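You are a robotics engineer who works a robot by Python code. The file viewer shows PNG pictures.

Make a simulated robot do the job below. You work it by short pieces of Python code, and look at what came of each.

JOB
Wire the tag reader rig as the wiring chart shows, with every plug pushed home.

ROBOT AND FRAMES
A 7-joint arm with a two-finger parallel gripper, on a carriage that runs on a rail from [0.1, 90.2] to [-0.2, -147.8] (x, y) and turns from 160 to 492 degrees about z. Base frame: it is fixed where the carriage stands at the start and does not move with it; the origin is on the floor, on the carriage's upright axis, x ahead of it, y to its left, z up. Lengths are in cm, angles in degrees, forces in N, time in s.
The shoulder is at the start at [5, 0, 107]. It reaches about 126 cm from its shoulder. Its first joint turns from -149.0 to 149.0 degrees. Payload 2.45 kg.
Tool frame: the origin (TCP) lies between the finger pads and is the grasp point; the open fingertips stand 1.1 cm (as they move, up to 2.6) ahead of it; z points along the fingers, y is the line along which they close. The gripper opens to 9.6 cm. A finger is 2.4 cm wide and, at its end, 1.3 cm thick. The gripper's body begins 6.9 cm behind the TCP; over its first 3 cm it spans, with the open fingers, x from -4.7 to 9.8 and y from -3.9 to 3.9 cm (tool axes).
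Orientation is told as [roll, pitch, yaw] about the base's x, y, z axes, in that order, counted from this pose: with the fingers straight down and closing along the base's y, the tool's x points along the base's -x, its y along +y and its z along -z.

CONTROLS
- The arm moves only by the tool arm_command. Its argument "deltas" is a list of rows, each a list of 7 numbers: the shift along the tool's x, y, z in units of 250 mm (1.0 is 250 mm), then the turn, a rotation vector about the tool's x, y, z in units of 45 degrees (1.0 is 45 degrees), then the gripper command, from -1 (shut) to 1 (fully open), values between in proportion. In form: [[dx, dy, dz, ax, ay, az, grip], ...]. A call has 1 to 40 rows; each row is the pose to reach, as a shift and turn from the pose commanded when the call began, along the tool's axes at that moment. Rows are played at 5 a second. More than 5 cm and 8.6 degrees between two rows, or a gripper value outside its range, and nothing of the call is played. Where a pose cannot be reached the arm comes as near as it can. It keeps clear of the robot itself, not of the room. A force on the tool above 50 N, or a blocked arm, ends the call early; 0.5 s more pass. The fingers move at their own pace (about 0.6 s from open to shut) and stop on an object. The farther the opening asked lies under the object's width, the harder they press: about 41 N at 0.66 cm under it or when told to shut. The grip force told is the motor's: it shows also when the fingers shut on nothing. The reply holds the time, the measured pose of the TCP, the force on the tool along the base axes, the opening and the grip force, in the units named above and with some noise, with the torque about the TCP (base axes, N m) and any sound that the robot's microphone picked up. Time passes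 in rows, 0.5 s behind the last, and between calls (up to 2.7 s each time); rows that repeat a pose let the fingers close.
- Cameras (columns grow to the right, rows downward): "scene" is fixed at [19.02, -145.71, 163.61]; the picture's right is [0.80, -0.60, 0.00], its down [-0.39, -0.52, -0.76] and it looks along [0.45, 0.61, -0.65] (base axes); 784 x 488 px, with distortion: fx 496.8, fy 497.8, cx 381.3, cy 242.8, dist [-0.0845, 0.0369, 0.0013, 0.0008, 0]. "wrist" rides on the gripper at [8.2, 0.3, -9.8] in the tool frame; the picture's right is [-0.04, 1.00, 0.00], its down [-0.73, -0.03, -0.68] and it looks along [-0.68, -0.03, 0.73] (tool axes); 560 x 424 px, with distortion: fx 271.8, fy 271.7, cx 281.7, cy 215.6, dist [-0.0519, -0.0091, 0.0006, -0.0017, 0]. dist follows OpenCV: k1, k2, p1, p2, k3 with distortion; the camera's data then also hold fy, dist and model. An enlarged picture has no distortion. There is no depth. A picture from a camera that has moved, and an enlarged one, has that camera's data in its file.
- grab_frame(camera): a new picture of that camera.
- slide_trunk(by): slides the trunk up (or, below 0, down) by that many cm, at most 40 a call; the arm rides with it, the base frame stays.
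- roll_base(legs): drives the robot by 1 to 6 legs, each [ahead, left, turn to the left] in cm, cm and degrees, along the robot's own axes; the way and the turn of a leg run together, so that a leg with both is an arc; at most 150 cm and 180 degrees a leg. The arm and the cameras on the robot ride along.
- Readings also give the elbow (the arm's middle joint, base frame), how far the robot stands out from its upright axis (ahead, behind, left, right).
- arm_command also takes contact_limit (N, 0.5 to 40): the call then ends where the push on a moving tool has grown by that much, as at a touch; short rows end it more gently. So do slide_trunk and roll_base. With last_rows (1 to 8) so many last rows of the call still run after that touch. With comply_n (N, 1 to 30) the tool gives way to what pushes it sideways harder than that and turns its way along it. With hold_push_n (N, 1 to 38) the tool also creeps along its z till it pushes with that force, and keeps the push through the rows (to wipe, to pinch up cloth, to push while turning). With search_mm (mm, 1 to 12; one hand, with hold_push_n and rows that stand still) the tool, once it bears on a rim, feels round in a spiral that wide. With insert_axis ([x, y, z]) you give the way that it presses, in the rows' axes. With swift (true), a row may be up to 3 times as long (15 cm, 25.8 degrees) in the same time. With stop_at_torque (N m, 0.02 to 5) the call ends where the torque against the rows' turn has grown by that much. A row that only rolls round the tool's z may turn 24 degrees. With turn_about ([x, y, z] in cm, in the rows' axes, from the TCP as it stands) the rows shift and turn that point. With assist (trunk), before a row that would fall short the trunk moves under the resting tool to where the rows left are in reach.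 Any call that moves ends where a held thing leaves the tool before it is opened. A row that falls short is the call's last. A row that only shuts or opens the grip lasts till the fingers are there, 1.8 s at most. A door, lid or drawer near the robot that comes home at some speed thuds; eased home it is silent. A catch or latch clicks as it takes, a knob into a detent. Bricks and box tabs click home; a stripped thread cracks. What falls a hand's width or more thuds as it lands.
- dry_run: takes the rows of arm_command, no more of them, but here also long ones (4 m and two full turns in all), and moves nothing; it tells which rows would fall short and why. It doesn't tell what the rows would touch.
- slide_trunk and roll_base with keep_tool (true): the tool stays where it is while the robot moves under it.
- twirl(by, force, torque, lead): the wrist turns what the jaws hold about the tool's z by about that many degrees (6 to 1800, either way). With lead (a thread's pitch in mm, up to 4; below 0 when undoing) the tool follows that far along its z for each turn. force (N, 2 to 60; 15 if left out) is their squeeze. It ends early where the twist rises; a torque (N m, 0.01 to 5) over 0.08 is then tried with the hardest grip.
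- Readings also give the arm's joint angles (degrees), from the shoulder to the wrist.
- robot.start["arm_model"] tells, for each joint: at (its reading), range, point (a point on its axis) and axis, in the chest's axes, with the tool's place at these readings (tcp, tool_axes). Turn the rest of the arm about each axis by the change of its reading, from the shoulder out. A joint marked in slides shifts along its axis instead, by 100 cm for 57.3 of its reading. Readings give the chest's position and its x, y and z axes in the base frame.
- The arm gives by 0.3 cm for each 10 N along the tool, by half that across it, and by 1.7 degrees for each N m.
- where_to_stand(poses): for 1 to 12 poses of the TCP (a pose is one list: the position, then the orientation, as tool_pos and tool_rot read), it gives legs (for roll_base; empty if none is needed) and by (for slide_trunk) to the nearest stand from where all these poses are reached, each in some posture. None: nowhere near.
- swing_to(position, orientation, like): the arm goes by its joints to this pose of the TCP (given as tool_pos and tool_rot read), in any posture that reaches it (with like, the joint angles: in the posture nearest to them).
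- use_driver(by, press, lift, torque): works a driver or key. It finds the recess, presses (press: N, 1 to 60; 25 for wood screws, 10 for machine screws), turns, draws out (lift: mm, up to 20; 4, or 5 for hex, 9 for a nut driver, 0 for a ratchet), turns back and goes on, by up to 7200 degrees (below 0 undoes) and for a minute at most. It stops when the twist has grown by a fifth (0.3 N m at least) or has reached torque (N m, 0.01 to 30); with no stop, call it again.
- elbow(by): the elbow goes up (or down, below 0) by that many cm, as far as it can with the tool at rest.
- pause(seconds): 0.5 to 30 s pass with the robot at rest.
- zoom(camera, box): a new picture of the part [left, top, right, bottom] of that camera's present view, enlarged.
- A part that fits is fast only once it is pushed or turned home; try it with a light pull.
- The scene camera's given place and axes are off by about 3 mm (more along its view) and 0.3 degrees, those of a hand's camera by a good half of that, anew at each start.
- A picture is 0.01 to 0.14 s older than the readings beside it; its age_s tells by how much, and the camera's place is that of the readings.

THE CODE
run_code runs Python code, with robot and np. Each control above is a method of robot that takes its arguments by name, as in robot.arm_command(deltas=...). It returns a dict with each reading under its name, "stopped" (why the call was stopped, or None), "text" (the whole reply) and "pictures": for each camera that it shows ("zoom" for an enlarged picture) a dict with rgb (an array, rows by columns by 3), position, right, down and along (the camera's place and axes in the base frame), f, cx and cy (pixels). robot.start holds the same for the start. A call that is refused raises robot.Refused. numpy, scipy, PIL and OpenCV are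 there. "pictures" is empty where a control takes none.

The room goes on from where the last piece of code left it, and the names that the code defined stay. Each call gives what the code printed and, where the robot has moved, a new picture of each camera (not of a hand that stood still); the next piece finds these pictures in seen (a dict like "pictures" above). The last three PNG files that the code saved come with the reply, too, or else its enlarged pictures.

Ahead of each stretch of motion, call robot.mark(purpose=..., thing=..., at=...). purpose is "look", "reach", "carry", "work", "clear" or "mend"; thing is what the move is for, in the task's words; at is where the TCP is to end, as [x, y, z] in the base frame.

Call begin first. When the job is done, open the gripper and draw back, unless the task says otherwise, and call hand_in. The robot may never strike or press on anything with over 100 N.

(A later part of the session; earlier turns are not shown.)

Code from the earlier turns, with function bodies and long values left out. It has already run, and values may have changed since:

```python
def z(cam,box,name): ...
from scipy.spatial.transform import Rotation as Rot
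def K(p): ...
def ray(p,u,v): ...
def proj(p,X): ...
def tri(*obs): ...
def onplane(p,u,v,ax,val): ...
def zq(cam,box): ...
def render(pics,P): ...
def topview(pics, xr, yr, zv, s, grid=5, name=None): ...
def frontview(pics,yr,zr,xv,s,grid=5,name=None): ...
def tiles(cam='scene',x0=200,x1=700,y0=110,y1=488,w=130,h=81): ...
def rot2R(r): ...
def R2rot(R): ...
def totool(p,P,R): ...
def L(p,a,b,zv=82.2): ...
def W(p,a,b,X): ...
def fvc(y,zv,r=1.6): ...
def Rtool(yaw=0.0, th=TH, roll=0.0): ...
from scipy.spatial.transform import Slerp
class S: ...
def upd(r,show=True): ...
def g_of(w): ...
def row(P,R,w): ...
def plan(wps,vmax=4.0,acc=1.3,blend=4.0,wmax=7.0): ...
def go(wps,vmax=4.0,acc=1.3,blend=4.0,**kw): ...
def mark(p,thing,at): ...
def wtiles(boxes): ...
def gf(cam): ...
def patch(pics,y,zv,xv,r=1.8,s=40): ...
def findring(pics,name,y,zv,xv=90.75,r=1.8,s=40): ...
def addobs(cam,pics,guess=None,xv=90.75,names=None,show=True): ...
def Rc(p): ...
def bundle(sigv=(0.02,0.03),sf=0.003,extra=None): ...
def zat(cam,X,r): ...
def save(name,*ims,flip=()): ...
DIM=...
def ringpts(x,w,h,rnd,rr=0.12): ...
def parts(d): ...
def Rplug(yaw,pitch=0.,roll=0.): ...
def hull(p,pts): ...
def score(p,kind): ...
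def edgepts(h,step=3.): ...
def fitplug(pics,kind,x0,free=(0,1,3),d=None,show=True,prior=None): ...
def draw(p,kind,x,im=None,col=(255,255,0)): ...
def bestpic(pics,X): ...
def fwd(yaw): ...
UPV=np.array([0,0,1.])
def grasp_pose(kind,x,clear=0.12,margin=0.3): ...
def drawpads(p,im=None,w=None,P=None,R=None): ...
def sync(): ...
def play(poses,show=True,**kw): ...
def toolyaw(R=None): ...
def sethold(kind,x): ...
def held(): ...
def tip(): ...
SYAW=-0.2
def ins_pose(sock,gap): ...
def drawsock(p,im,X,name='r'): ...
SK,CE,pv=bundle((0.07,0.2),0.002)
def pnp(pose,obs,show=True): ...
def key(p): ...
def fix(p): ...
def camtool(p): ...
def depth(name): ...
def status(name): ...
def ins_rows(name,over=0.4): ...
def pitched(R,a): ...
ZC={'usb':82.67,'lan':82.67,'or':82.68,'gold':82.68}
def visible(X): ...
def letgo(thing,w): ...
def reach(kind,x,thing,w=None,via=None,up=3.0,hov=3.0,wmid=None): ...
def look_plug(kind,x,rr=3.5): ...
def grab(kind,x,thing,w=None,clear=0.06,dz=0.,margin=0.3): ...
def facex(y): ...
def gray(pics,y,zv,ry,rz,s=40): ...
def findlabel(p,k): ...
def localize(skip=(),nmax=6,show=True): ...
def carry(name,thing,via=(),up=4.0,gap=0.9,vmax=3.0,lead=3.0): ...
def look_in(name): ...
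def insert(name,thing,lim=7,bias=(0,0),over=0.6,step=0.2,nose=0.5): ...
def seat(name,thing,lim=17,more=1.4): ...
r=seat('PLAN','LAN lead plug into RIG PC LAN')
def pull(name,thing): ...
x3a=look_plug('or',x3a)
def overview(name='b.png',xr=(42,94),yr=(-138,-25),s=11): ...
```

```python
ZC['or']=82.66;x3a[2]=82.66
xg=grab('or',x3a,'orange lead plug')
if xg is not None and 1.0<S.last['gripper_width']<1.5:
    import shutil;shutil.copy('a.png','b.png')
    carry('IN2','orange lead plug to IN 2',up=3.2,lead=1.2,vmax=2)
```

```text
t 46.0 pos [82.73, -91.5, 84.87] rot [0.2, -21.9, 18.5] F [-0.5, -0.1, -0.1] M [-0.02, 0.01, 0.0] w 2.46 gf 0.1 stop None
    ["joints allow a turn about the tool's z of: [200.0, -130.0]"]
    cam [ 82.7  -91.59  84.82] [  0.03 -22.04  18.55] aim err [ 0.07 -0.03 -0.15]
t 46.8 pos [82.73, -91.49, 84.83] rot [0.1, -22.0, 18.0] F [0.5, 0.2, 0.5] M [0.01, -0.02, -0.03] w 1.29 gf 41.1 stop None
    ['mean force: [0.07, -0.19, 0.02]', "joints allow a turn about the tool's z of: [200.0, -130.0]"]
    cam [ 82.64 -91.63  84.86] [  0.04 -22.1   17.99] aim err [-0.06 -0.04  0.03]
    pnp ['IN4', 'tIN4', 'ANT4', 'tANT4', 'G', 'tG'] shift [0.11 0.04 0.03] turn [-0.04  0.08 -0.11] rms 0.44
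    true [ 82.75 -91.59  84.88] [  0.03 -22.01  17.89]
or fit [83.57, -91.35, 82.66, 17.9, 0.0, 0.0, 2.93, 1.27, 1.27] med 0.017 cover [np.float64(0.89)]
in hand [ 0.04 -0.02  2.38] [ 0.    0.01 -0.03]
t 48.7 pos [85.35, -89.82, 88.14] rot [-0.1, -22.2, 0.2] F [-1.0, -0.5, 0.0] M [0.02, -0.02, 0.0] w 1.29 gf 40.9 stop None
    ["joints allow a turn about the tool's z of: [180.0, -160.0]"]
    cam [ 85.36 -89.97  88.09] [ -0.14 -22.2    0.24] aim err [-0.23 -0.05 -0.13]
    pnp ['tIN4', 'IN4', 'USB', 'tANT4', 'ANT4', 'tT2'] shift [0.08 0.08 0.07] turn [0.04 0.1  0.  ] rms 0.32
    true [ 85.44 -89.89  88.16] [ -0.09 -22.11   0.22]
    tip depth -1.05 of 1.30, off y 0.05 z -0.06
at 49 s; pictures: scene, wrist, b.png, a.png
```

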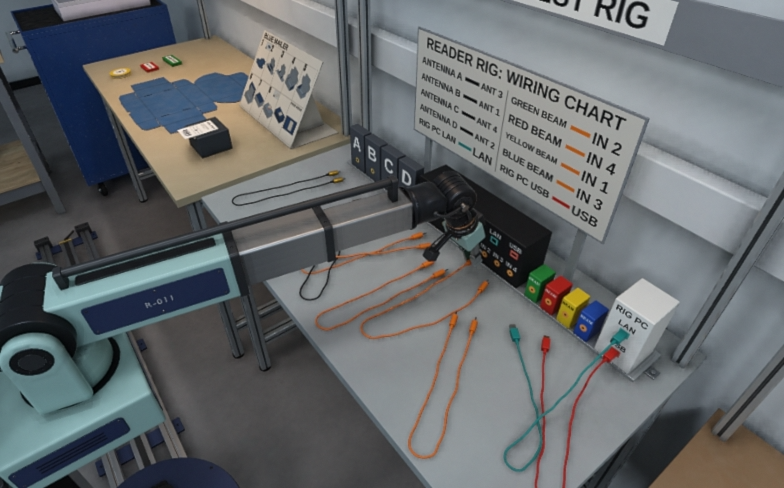

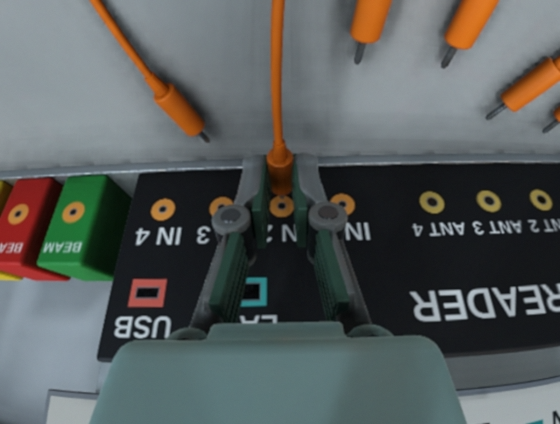

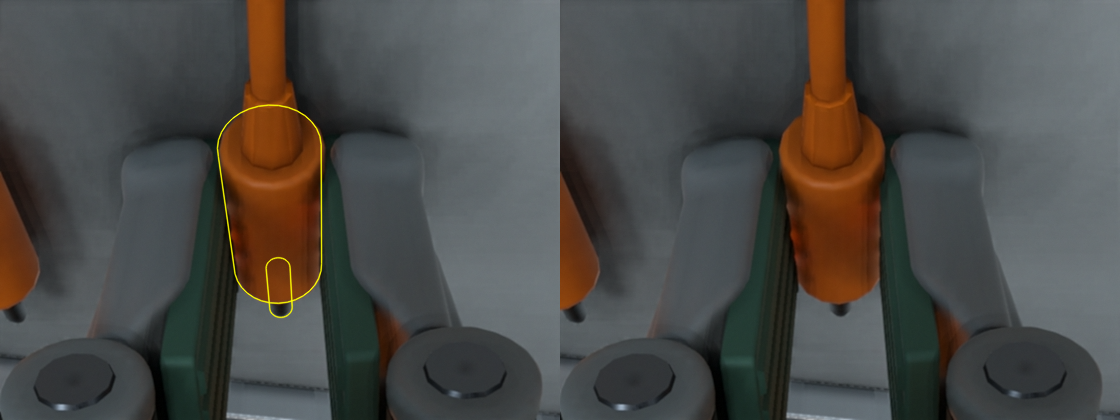

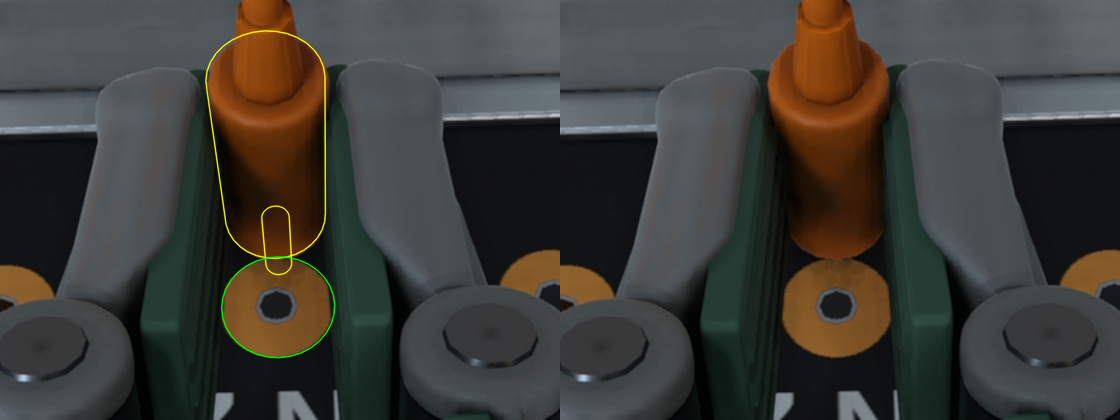

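```python
def plug_in(name,thing,**kw):
    r=insert(name,thing,**kw)
    if 'heard' not in r['text']:
        if depth(name)<0.28: print('AT THE MOUTH');return False
        r=seat(name,thing)
    if 'heard' in r['text']:
        ok=pull(name,thing)
        if ok: S.done.add(name)
        return ok
    print('NO SNAP');return False
plug_in('IN2','orange lead plug into IN 2',bias=(-0.02,0))
```

```text
t 51.7 pos [87.29, -89.92, 88.2] rot [-0.1, -22.3, -0.3] F [-1.0, -0.2, -2.3] M [0.01, 0.05, 0.04] w 1.29 gf 40.7 stop stopped in row 13: the force on the tool changed by as much as was asked; the commanded pose now lies on the row's line, as far along as the tool got
    ["joints allow a turn about the tool's z of: [180.0, -160.0]", "stopped in row 13: the force on the tool changed by as much as was asked; the commanded pose now lies on the row's line, as far along as the tool got"]
    cam [ 87.35 -89.93  88.25] [ -0.08 -22.16  -0.22] aim err [-1.05  0.01  0.03]
    pnp ['tIN4', 'IN4', 'USB', 'tANT4', 'ANT4', 'tT2'] shift [ 0.06  0.   -0.  ] turn [ 0.07  0.09 -0.13] rms 0.31
    true [ 87.41 -89.93  88.25] [ -0.01 -22.07  -0.38]
    tip depth 0.91 of 1.30, off y -0.02 z 0.03
t 53.6 pos [87.72, -89.96, 88.28] rot [0.0, -22.3, -0.2] F [-2.8, -0.2, -0.1] M [-0.02, 0.12, 0.03] w 1.29 gf 41.2 stop stopped in row 7: the force on the tool changed by as much as was asked; the commanded pose now lies on the row's line, as far along as the tool got
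    ["joints allow a turn about the tool's z of: [180.0, -160.0]", 'heard: snap', "stopped in row 7: the force on the tool changed by as much as was asked; the commanded pose now lies on the row's line, as far along as the tool got"]
    cam [ 87.86 -89.96  88.26] [ -0.07 -22.27  -0.15] aim err [-1.3  -0.03  0.01]
    pnp ['tIN4', 'IN4', 'USB', 'tANT4', 'ANT4', 'tT2'] shift [-0.01  0.01 -0.  ] turn [ 0.12  0.11 -0.03] rms 0.28
    true [ 87.85 -89.95  88.26] [  0.06 -22.16  -0.22]
    tip depth 1.35 of 1.30, off y -0.03 z 0.05
t 54.4 pos [87.69, -89.96, 88.25] rot [0.2, -22.8, -0.3] F [2.5, -0.8, -3.2] M [0.01, 0.02, 0.01] w 1.29 gf 41.2 stop None
    ['mean force: [1.82, 0.29, -2.95]', "joints allow a turn about the tool's z of: [180.0, -160.0]"]
    cam [ 87.8  -89.94  88.12] [  0.11 -22.96  -0.07] aim err [ 0.25  0.   -0.13]
    pnp ['tIN4', 'IN4', 'USB', 'tANT4', 'ANT4', 'tT2'] shift [ 0.02 -0.02  0.1 ] turn [ 0.05  0.08 -0.13] rms 0.46
    true [ 87.82 -89.96  88.23] [  0.17 -22.87  -0.22]
    tip depth 1.35 of 1.30, off y -0.04 z 0.06
    pull: moved 0.00 HOLDS
at 54 s; pictures: scene, wrist, a.png
```

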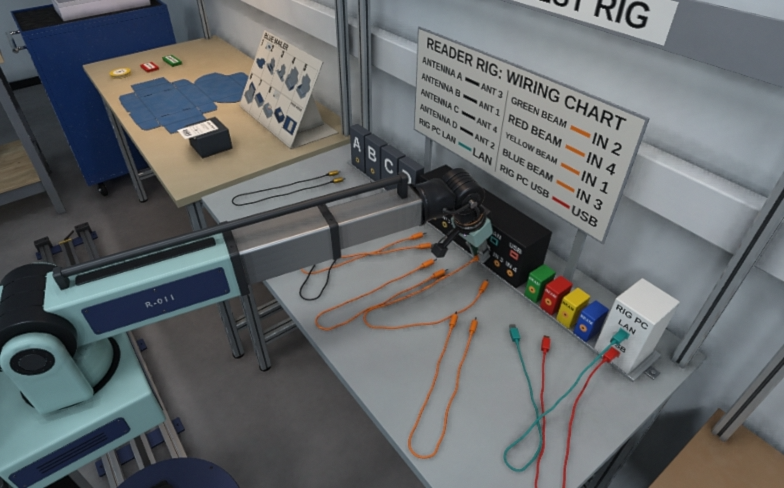

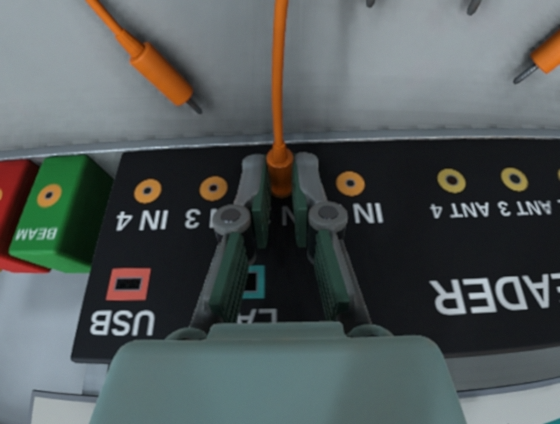

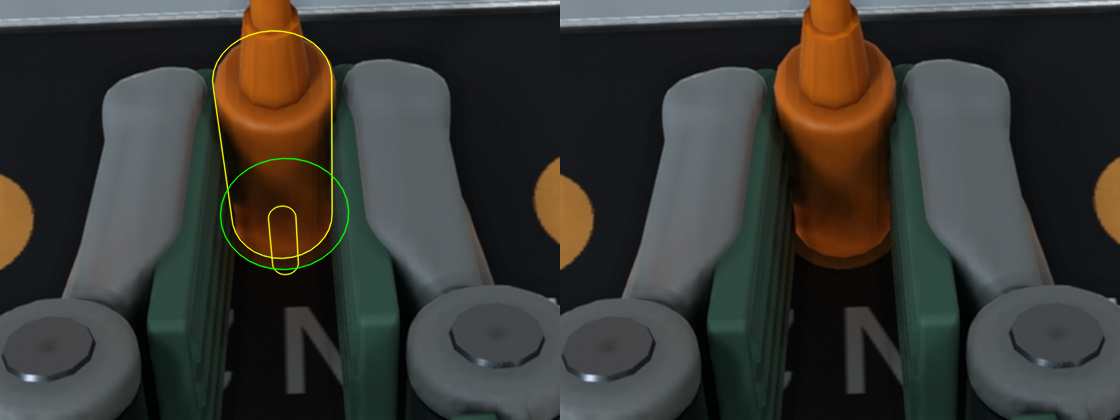

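```python
letgo('orange lead plug',2.2)
T=overview()
def scene_fit(kind,x,rr=4):
    p=zat('scene',np.array([x[0],x[1],ZC[kind]]),rr);xf=fitplug([p],kind,[x[0],x[1],ZC[kind],x[2]],free=(0,1,3));save('c.png',draw(p,kind,xf));return xf[:6]
x4b=scene_fit('or',[74.85,-102.3,34])
```

```text
t 55.2 pos [87.67, -89.79, 88.18] rot [0.1, -23.0, -0.2] F [0.0, -0.5, 0.0] M [0.04, 0.0, 0.0] w 2.18 gf 0.0 stop None
    ['mean force: [1.24, 0.15, -1.12]', "joints allow a turn about the tool's z of: [180.0, -160.0]"]
    cam [ 87.39 -89.93  88.19] [  0.03 -23.03  -0.16] aim err [-0.43  0.03 -0.04]
or fit [74.79, -102.39, 82.66, 34.57, 0.0, 0.0, 2.93, 1.27, 1.27] med 0.014 cover [np.float64(0.94)]
at 55 s; pictures: scene, wrist, b.png, c.png
```

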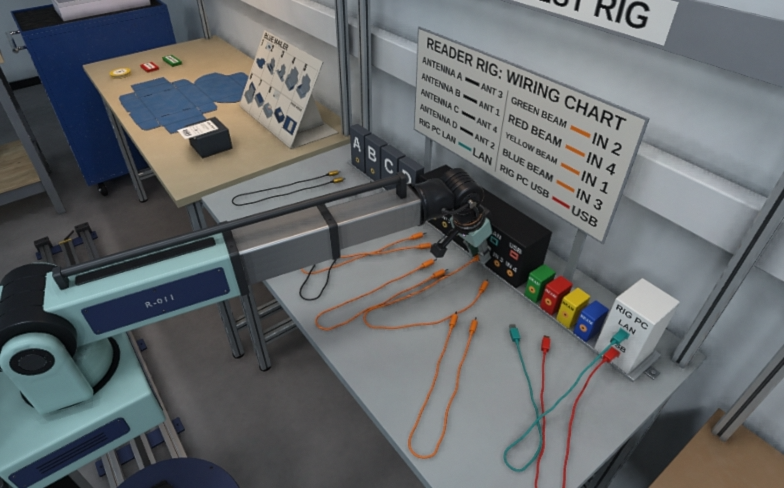

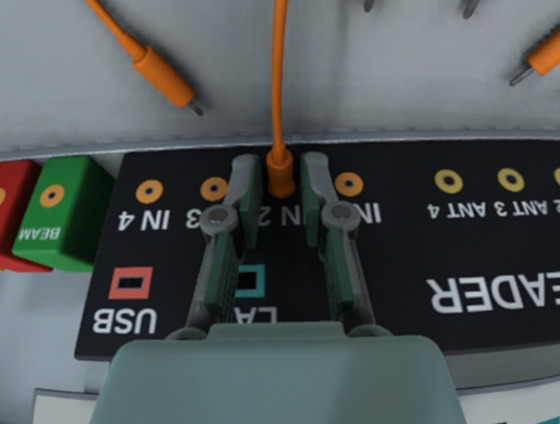

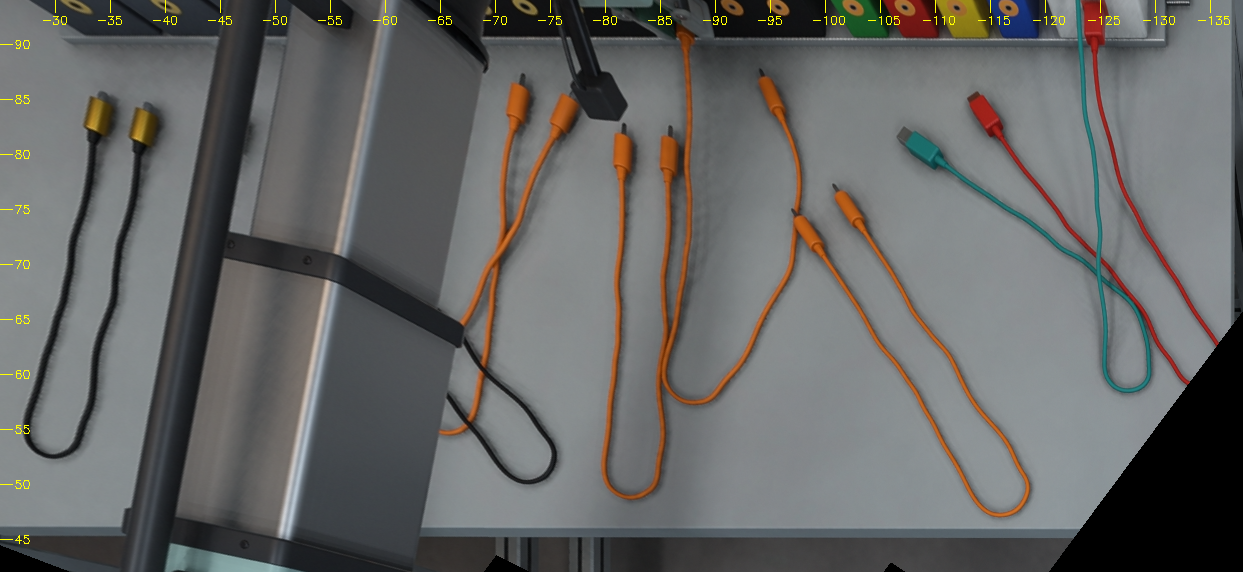

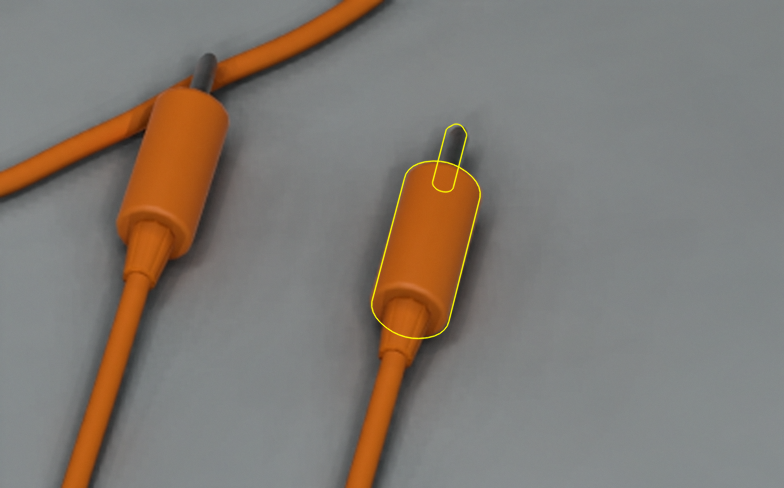

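```python
reach('or',x4b,'orange lead plug',w=2.4,via=[[79,-98,90.5]])
x4b=look_plug('or',x4b)
```

```text
t 58.1 pos [74.14, -102.83, 88.11] rot [-0.2, -21.9, 34.4] F [-0.1, 0.6, 0.3] M [0.0, -0.05, 0.01] w 2.4 gf 0.0 stop None
    ["joints allow a turn about the tool's z of: [230.0, -100.0]"]
    cam [  74.08 -102.72   88.02] [ -0.14 -22.09  34.43] aim err [0.05 0.19 0.05]
    pnp ['tG', 'G', 'tR', 'R', 'tIN3', 'IN3'] shift [ 0.18 -0.19 -0.02] turn [-0.17 -0.02 -0.16] rms 0.40
    true [  74.26 -102.92   88.  ] [ -0.31 -22.    34.33]
or fit [74.76, -102.4, 82.66, 33.88, 0.0, 0.0, 2.93, 1.27, 1.27] med 0.005 cover [np.float64(0.94)]
or fit [74.78, -102.38, 82.63, 33.99, 0.0, 0.0, 2.93, 1.27, 1.27] med 0.005 cover [np.float64(0.94)]
at 58 s; pictures: scene, wrist, a.png
```

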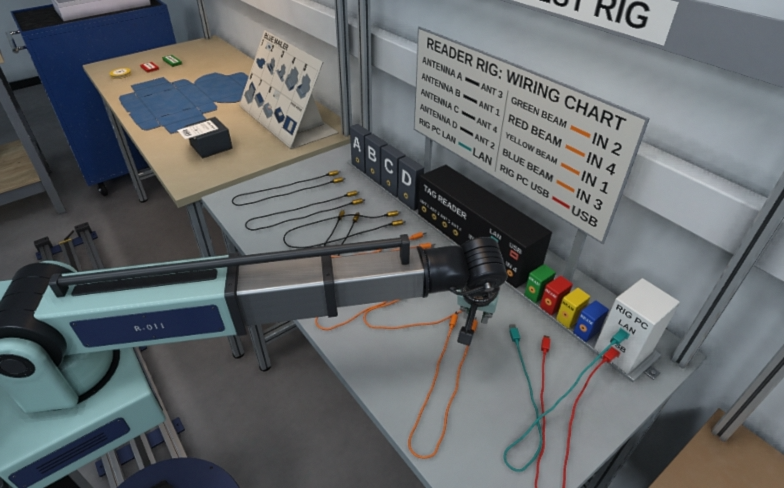

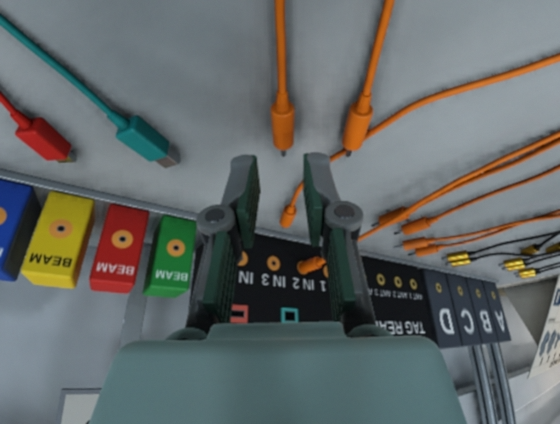

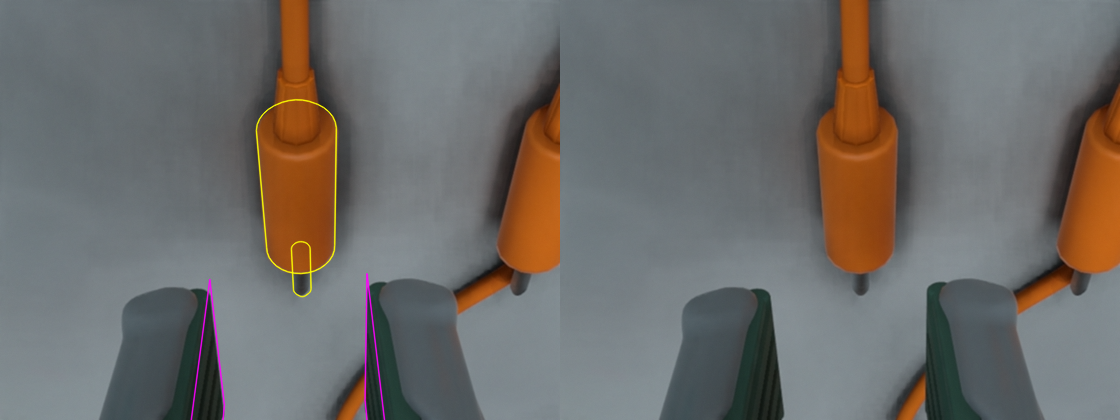

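```python
def pick_carry(kind,x,thing,name,dest,w=None,dz=0.,**kw):
    xg=grab(kind,x,thing,w=w,dz=dz)
    if xg is None or abs(S.last['gripper_width']-DIM[kind]['W'])>0.15 or abs(S.pc[1])>0.1: print('CHECK GRIP');return False
    shutil.copy('a.png','b.png');carry(name,thing+' to '+dest,**kw);return True
pick_carry('or',x4b,'orange lead plug','Bl','BLUE BEAM',up=5,lead=2.5,via=[[79,-114,90]])
```

```text
t 60.0 pos [74.0, -102.79, 85.1] rot [0.4, -22.2, 34.1] F [0.2, 0.0, 0.5] M [0.01, 0.01, 0.01] w 2.4 gf 0.2 stop None
    ["joints allow a turn about the tool's z of: [230.0, -100.0]"]
    cam [  74.08 -102.82   85.05] [  0.36 -22.41  34.07] aim err [0.08 0.09 0.08]
t 60.7 pos [74.0, -102.8, 85.09] rot [0.4, -22.2, 34.1] F [-0.8, -0.1, 0.4] M [-0.04, 0.01, 0.0] w 1.27 gf 41.1 stop None
    ['mean force: [0.37, 0.15, -0.1]', "joints allow a turn about the tool's z of: [230.0, -100.0]"]
    cam [  74.08 -102.82   85.04] [  0.34 -22.4   34.08] aim err [ 0.   -0.   -0.01]
    pnp ['G', 'tG', 'R', 'tR', 'Y', 'tY'] shift [-0.04 -0.1  -0.06] turn [-0.14  0.03 -0.14] rms 0.46
    true [  74.03 -102.93   84.99] [  0.24 -22.3   33.98]
or fit [74.81, -102.42, 82.66, 34.07, 0.0, 0.0, 2.93, 1.27, 1.27] med 0.013 cover [np.float64(0.89)]
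in hand [ 0.03 -0.02  2.5 ] [ 0.    0.3  -0.22]
t 63.7 pos [85.3, -117.77, 88.12] rot [0.3, -22.0, -0.2] F [0.5, -0.6, -0.8] M [0.0, 0.01, -0.01] w 1.27 gf 40.5 stop None
    ["joints allow a turn about the tool's z of: [200.0, -140.0]"]
    cam [  85.31 -118.     88.15] [  0.18 -22.16  -0.14] aim err [-0.13 -0.04 -0.18]
    pnp ['tPUSB', 'tR', 'R', 'tG', 'G'] shift [-0.03  0.04  0.  ] turn [-0.01 -0.04 -0.01] rms 0.25
    true [  85.28 -117.96   88.15] [  0.17 -22.2   -0.15]
    tip depth -1.06 of 1.30, off y 0.01 z -0.18
at 64 s; pictures: scene, wrist, b.png, a.png
```

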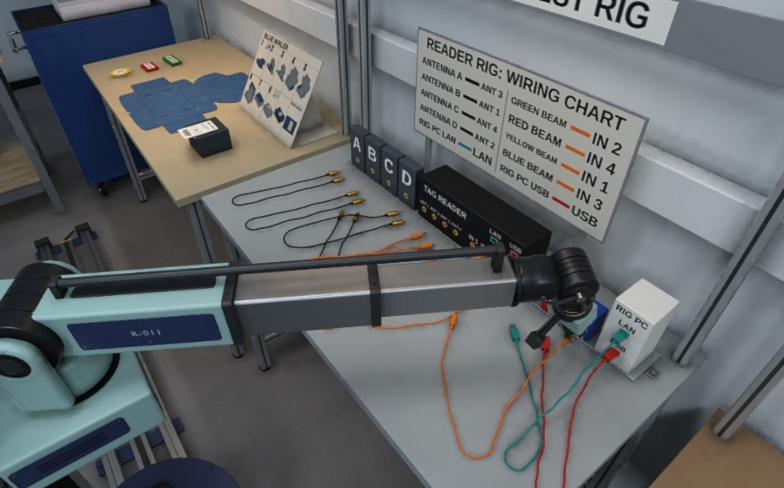

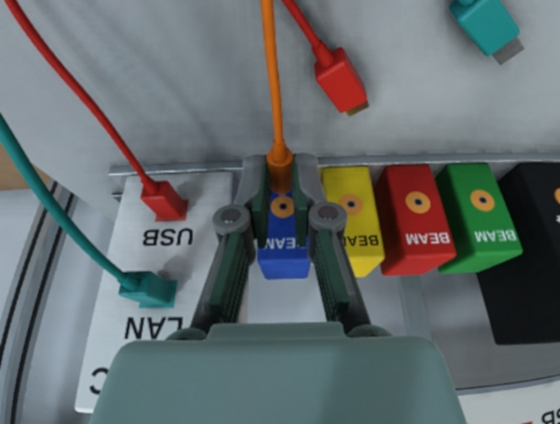

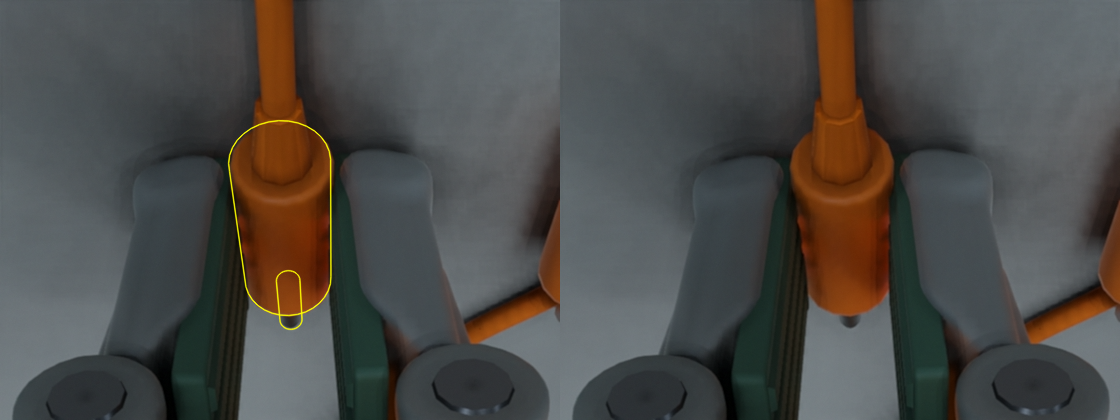

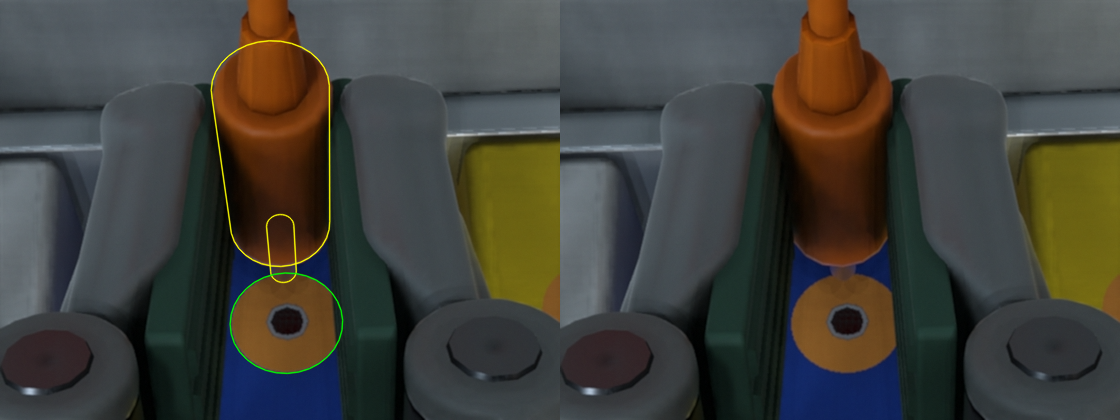

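```python
plug_in('Bl','orange lead plug into BLUE BEAM',lim=16,over=1.3,nose=0.7)
```

```text
t 67.7 pos [87.7, -117.92, 88.4] rot [0.5, -22.3, -0.4] F [-4.9, -0.7, -1.9] M [-0.01, 0.11, -0.01] w 1.27 gf 41.0 stop stopped in row 17: the force on the tool changed by as much as was asked; the commanded pose now lies on the row's line, as far along as the tool got
    ["joints allow a turn about the tool's z of: [200.0, -140.0]", 'heard: snap', "stopped in row 17: the force on the tool changed by as much as was asked; the commanded pose now lies on the row's line, as far along as the tool got"]
    cam [  87.68 -117.94   88.21] [  0.44 -22.3   -0.41] aim err [-1.26  0.03 -0.11]
    pnp ['Y', 'tPUSB', 'tR', 'R', 'tG', 'G'] shift [ 0.05 -0.02  0.18] turn [-0.06 -0.08 -0.08] rms 0.27
    true [  87.73 -117.95   88.39] [  0.38 -22.38  -0.47]
    tip depth 1.39 of 1.30, off y 0.00 z 0.08
t 68.7 pos [87.65, -117.91, 88.38] rot [0.3, -23.4, -0.3] F [2.9, 0.2, -4.6] M [-0.03, 0.02, -0.01] w 1.27 gf 40.4 stop None
    ['mean force: [3.04, -0.45, -4.38]', "joints allow a turn about the tool's z of: [200.0, -140.0]"]
    cam [  87.72 -117.97   88.34] [  0.14 -23.48  -0.19] aim err [ 0.4  -0.03 -0.05]
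    pnp ['Y', 'tPUSB', 'tR', 'R', 'tG', 'G'] shift [-0.04  0.03  0.03] turn [ 0.04 -0.04 -0.18] rms 0.29
    true [  87.68 -117.95   88.37] [  0.18 -23.53  -0.39]
    tip depth 1.40 of 1.30, off y 0.00 z 0.13
    pull: moved -0.00 HOLDS
at 69 s; pictures: scene, wrist, a.png
```

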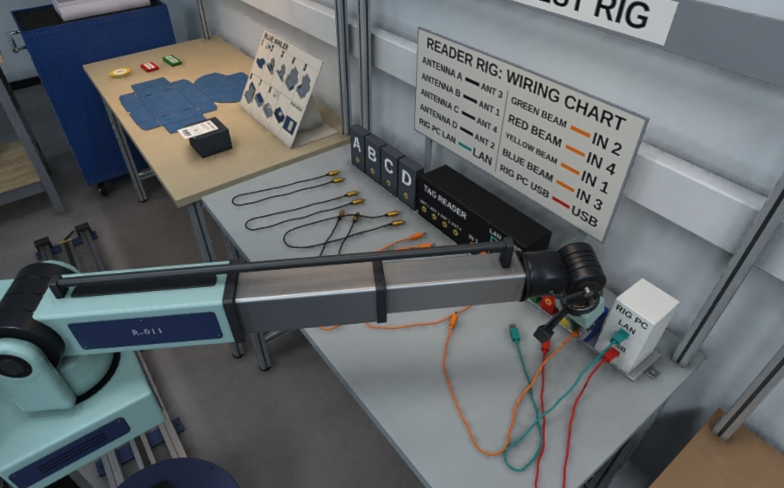

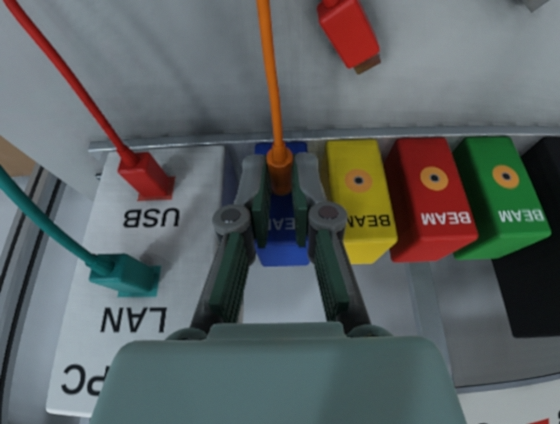

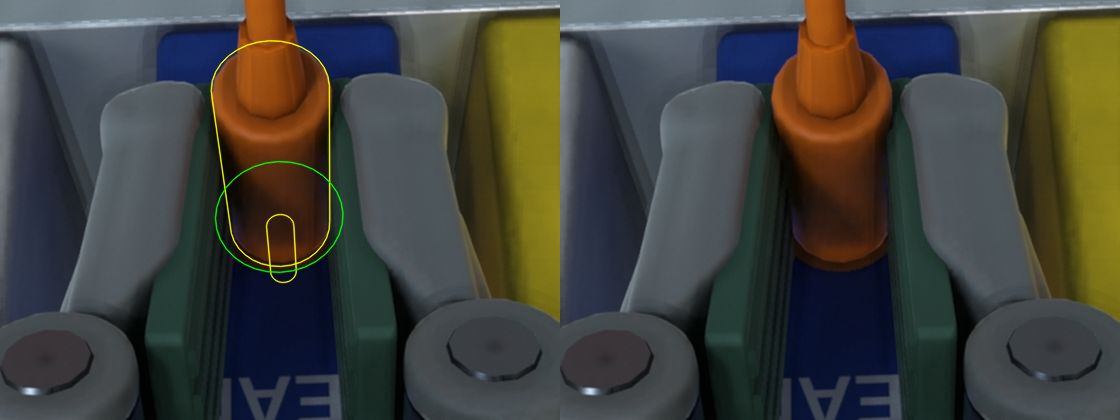

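```python
def pull(name,thing):
    f=fwd(SYAW)+UPV*0.3;d0=depth(name);Fx=S.last['force'][0];a=float(np.clip((3.0-Fx)/19.,0.2,0.5));mark('work',thing+', light pull',S.P)
    r=play([(S.P-f*b,pitched(S.R,-1.2*b),0) for b in (a/2,a,a,a)]);localize(skip=[name]);look_in(name)
    ok=d0-depth(name)<0.12;print('    pull: moved %.2f'%(d0-depth(name)),'HOLDS' if ok else 'MOVED');return ok
x3b=fitplug([T[1]],'or',[84.7,-95.3,82.66,23],free=(0,1,3))[:6]
letgo('orange lead plug',2.2)
reach('or',x3b,'orange lead plug',w=2.3,via=[[84.5,-110,91],[84,-99,89.8]])
x3b=look_plug('or',x3b)
T=overview()
```

```text
or fit [85.03, -95.32, 82.66, 24.76, 0.0, 0.0, 2.93, 1.27, 1.27] med 0.019 cover [np.float64(0.91)]
t 70.0 pos [87.66, -117.92, 88.38] rot [0.3, -23.4, -0.3] F [-0.6, -0.3, -0.9] M [-0.02, 0.01, 0.04] w 2.15 gf 0.1 stop None
    ['mean force: [-0.46, 0.17, -0.03]', "joints allow a turn about the tool's z of: [200.0, -140.0]"]
    cam [  87.72 -117.99   88.34] [  0.17 -23.5   -0.18] aim err [ 0.04 -0.04 -0.02]
t 73.0 pos [83.64, -95.44, 88.16] rot [0.0, -21.7, 24.7] F [0.7, 0.5, -1.0] M [-0.02, 0.0, -0.06] w 2.26 gf 0.1 stop None
    ["joints allow a turn about the tool's z of: [210.0, -120.0]"]
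    cam [ 83.91 -95.54  88.17] [ -0.2  -21.67  24.68] aim err [-0.28  0.16  0.2 ]
    pnp ['tG', 'G', 'tANT4', 'ANT4', 'tANT3', 'ANT3'] shift [-0.09 -0.09  0.06] turn [ 0.08  0.04 -0.1 ] rms 0.31
    true [ 83.82 -95.63  88.24] [ -0.11 -21.67  24.54]
or fit [84.99, -95.39, 82.66, 24.14, 0.0, 0.0, 2.93, 1.27, 1.27] med 0.006 cover [np.float64(0.93)]
or fit [84.99, -95.39, 82.66, 23.96, 0.0, 0.0, 2.93, 1.27, 1.27] med 0.004 cover [np.float64(0.93)]
at 73 s; pictures: scene, wrist, a.png, b.png
```

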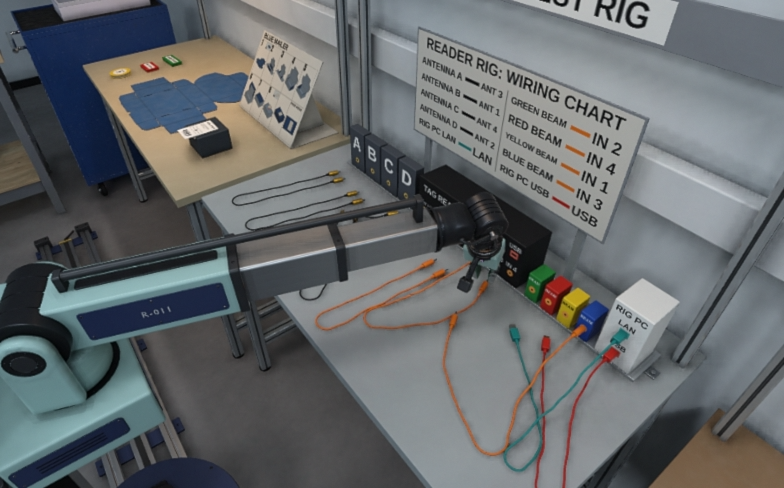

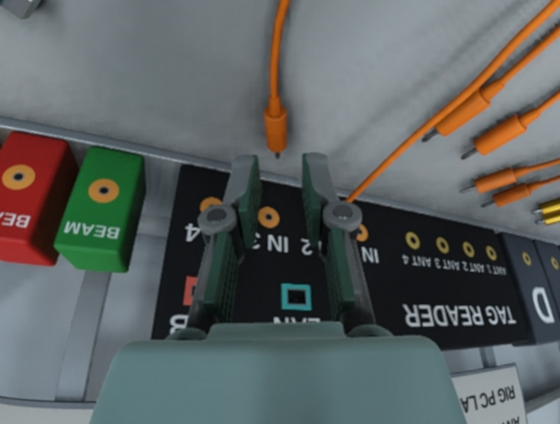

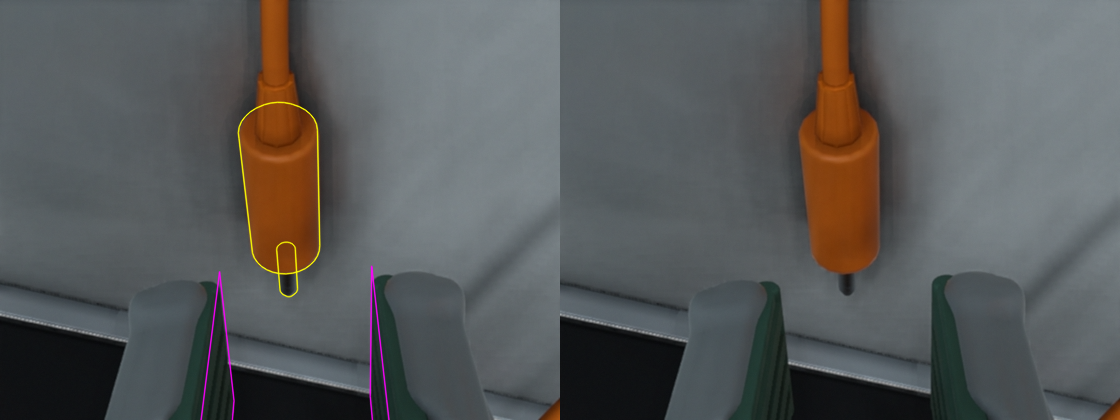

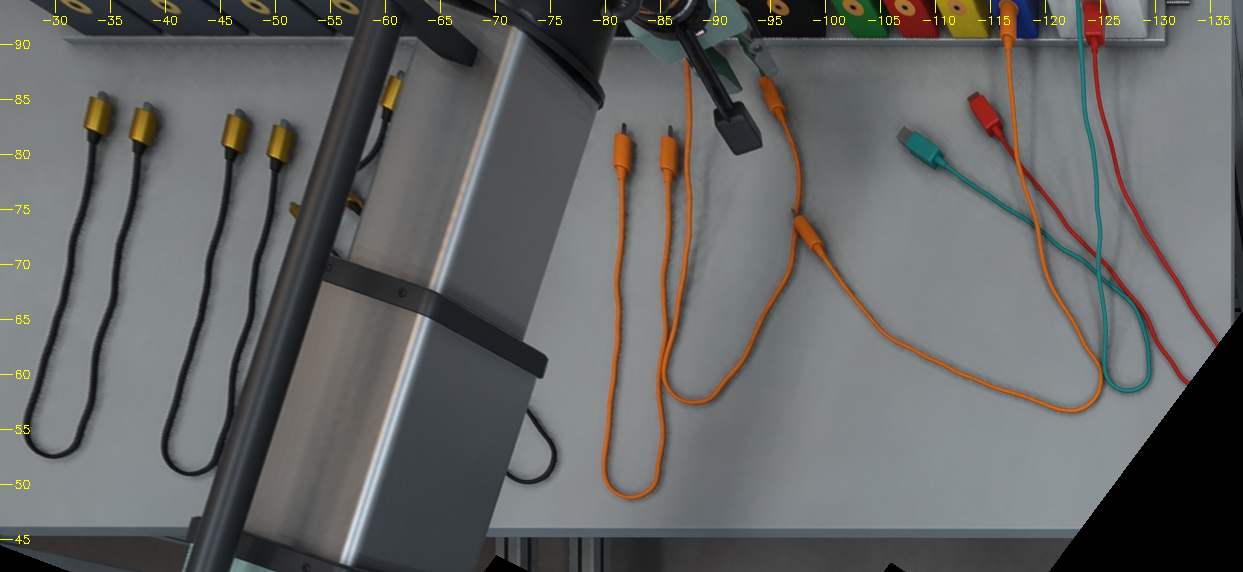

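```python
pick_carry('or',x3b,'orange lead plug','G','GREEN BEAM',up=6,lead=1.5,via=[[83.5,-102,90.5]])
T=overview('c.png')
```

```text
t 75.0 pos [84.1, -95.82, 85.0] rot [0.3, -22.1, 24.5] F [0.9, 0.2, 0.3] M [0.02, 0.0, -0.01] w 2.26 gf 0.1 stop None
    ["joints allow a turn about the tool's z of: [210.0, -120.0]"]
    cam [ 84.09 -95.74  84.88] [  0.21 -22.17  24.44] aim err [-0.05  0.03 -0.09]
t 75.8 pos [84.12, -95.82, 84.98] rot [0.3, -22.2, 24.1] F [-0.2, 0.5, -0.2] M [-0.02, 0.0, -0.02] w 1.28 gf 41.1 stop None
    ['mean force: [-0.05, 0.22, 0.3]', "joints allow a turn about the tool's z of: [210.0, -120.0]"]
    cam [ 84.18 -95.73  84.84] [  0.13 -22.2   24.17] aim err [ 0.09  0.01 -0.04]
    pnp ['G', 'tG', 'IN1', 'tIN1', 'ANT4', 'tANT4'] shift [ 0.08 -0.08  0.08] turn [-0.03  0.1  -0.16] rms 0.58
    true [ 84.25 -95.81  84.92] [  0.15 -22.1   24.01]
or fit [85.09, -95.46, 82.66, 24.06, 0.0, 0.0, 2.93, 1.27, 1.27] med 0.009 cover [np.float64(0.88)]
in hand [ 0.01 -0.02  2.43] [ 0.    0.1  -0.14]
t 78.4 pos [85.17, -104.39, 88.22] rot [0.6, -21.9, 0.1] F [0.2, 0.4, -0.1] M [0.01, -0.01, 0.02] w 1.28 gf 41.1 stop None
    ["joints allow a turn about the tool's z of: [190.0, -140.0]"]
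    cam [  85.32 -104.42   88.2 ] [  0.33 -22.1    0.13] aim err [-0.18  0.03 -0.05]
    pnp ['tIN4', 'IN4', 'USB', 'tY', 'Y', 'tIN3'] shift [-0.01 -0.02  0.01] turn [ 0.03  0.   -0.09] rms 0.29
    true [  85.31 -104.44   88.21] [  0.36 -22.1    0.04]
    tip depth -1.09 of 1.30, off y 0.04 z -0.04
at 78 s; pictures: scene, wrist, b.png, a.png, c.png
```

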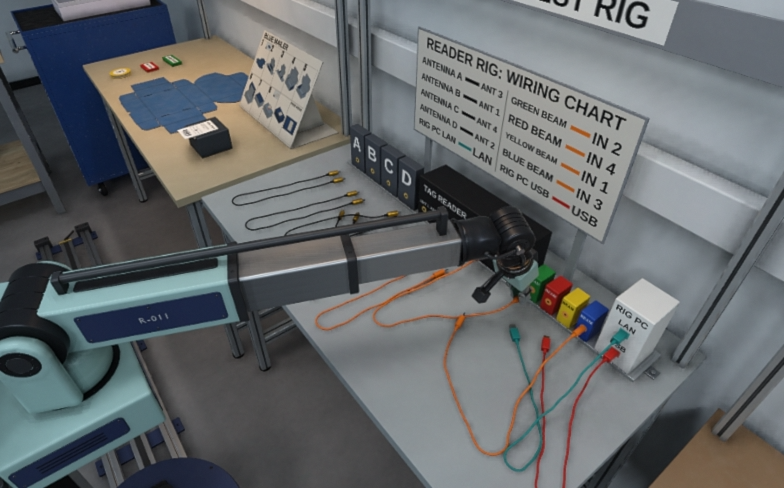

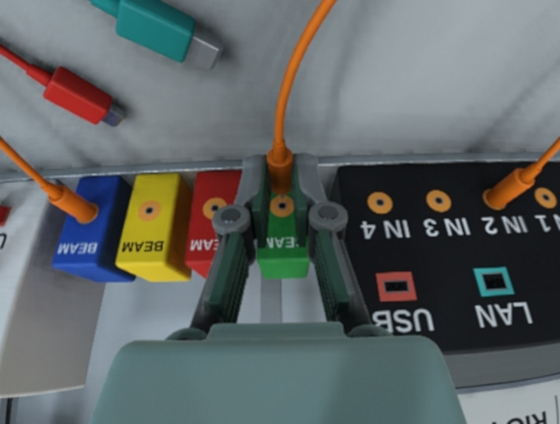

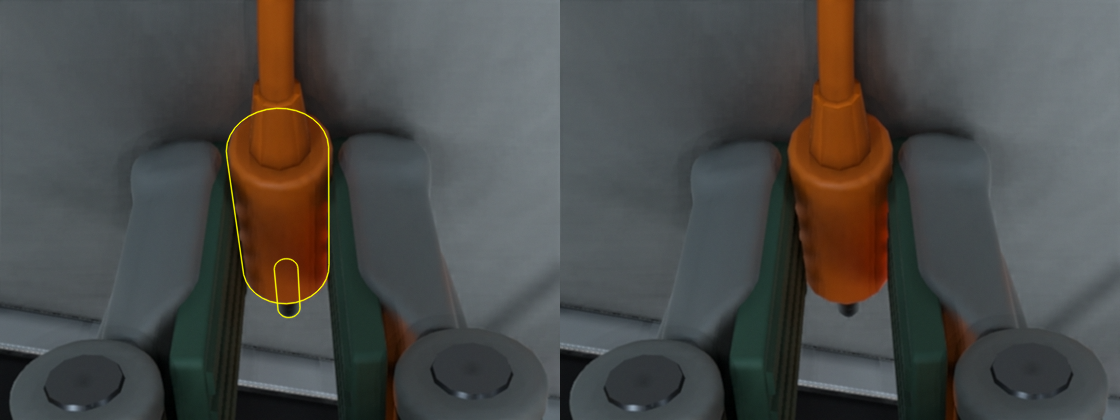

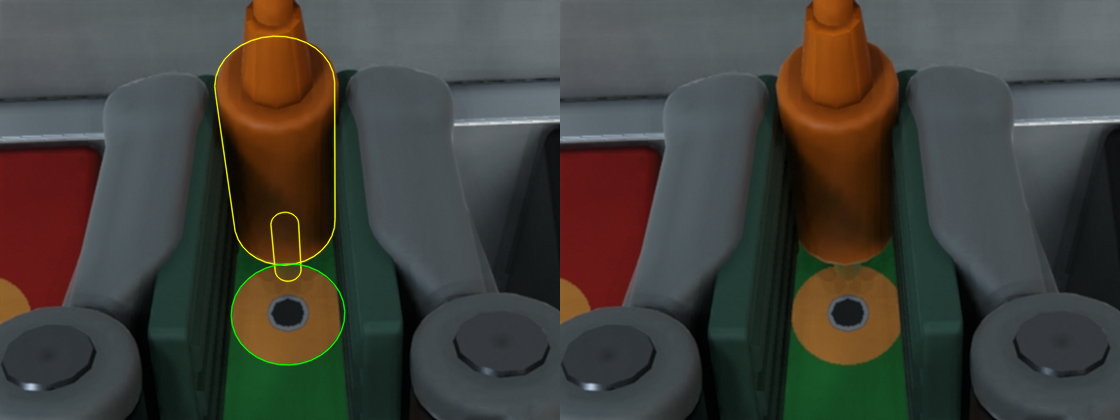

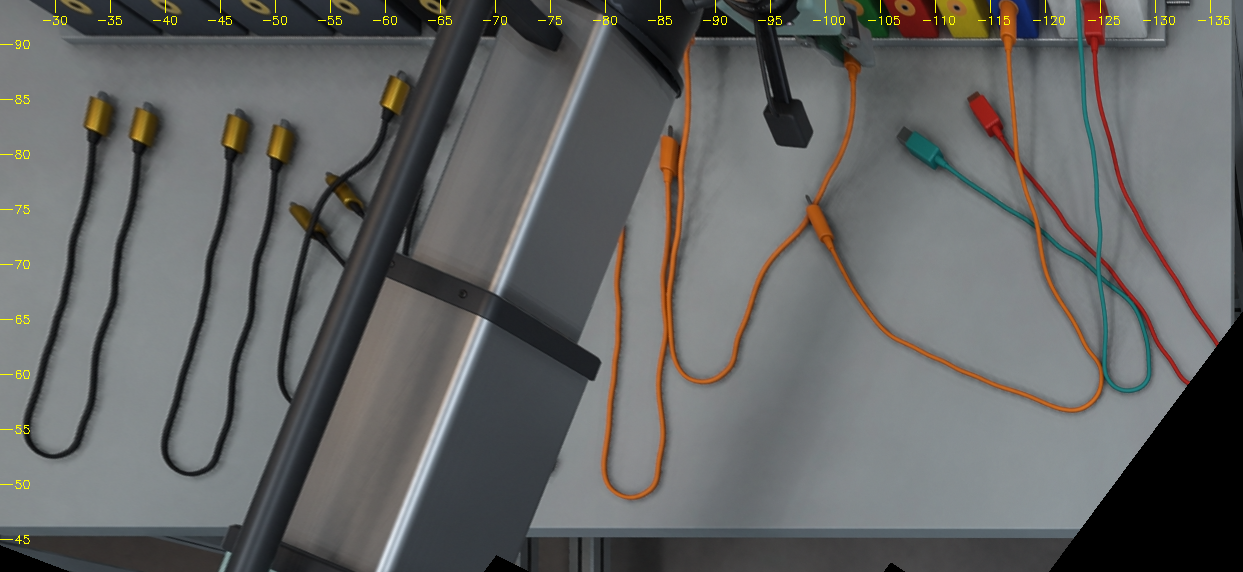

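```python
ok=plug_in('G','orange lead plug into GREEN BEAM',lim=16,over=1.3,nose=0.7)
if ok: letgo('orange lead plug',2.2)
p=zat('scene',np.array([73,-99.5,82.7]),5);save('b.png',p)
```

```text
t 82.2 pos [87.72, -104.42, 88.16] rot [0.2, -22.2, -0.4] F [-1.8, -2.5, -1.3] M [-0.03, 0.07, -0.02] w 1.28 gf 41.1 stop stopped in row 16: the force on the tool changed by as much as was asked; the commanded pose now lies on the row's line, as far along as the tool got
    ["joints allow a turn about the tool's z of: [190.0, -150.0]", 'heard: snap', "stopped in row 16: the force on the tool changed by as much as was asked; the commanded pose now lies on the row's line, as far along as the tool got"]
    cam [  87.73 -104.41   88.22] [  0.07 -22.26  -0.39] aim err [-1.27  0.05 -0.03]
    pnp ['R', 'tIN4', 'IN4', 'USB', 'tY', 'Y'] shift [ 0.06 -0.03  0.03] turn [-0.01  0.04 -0.05] rms 0.32
    true [  87.78 -104.43   88.25] [  0.05 -22.22  -0.43]
    tip depth 1.39 of 1.30, off y -0.00 z 0.00
t 83.0 pos [87.68, -104.41, 88.11] rot [0.1, -23.2, -0.5] F [2.9, -1.8, 1.4] M [-0.03, -0.08, -0.08] w 1.28 gf 40.8 stop None
    ['mean force: [2.9, -2.29, 1.02]', "joints allow a turn about the tool's z of: [190.0, -150.0]"]
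    cam [  87.75 -104.34   88.05] [ -0.   -23.2   -0.52] aim err [ 0.22  0.09 -0.12]
    pnp ['R', 'tIN4', 'IN4', 'USB', 'tY', 'Y'] shift [-0.01 -0.07  0.14] turn [ 0.01 -0.02 -0.06] rms 0.28
    true [  87.74 -104.42   88.19] [  0.   -23.22  -0.58]
    tip depth 1.39 of 1.30, off y 0.00 z 0.01
    pull: moved 0.00 HOLDS
t 83.8 pos [87.51, -104.09, 88.08] rot [0.0, -22.6, -0.5] F [0.2, -0.3, 0.3] M [0.03, 0.03, 0.02] w 2.16 gf 0.0 stop None
    ['mean force: [0.81, -0.95, 0.86]', "joints allow a turn about the tool's z of: [190.0, -150.0]"]
    cam [  87.62 -104.23   88.05] [ -0.1  -22.63  -0.49] aim err [-0.12  0.18 -0.14]
at 84 s; pictures: scene, wrist, a.png, b.png
```

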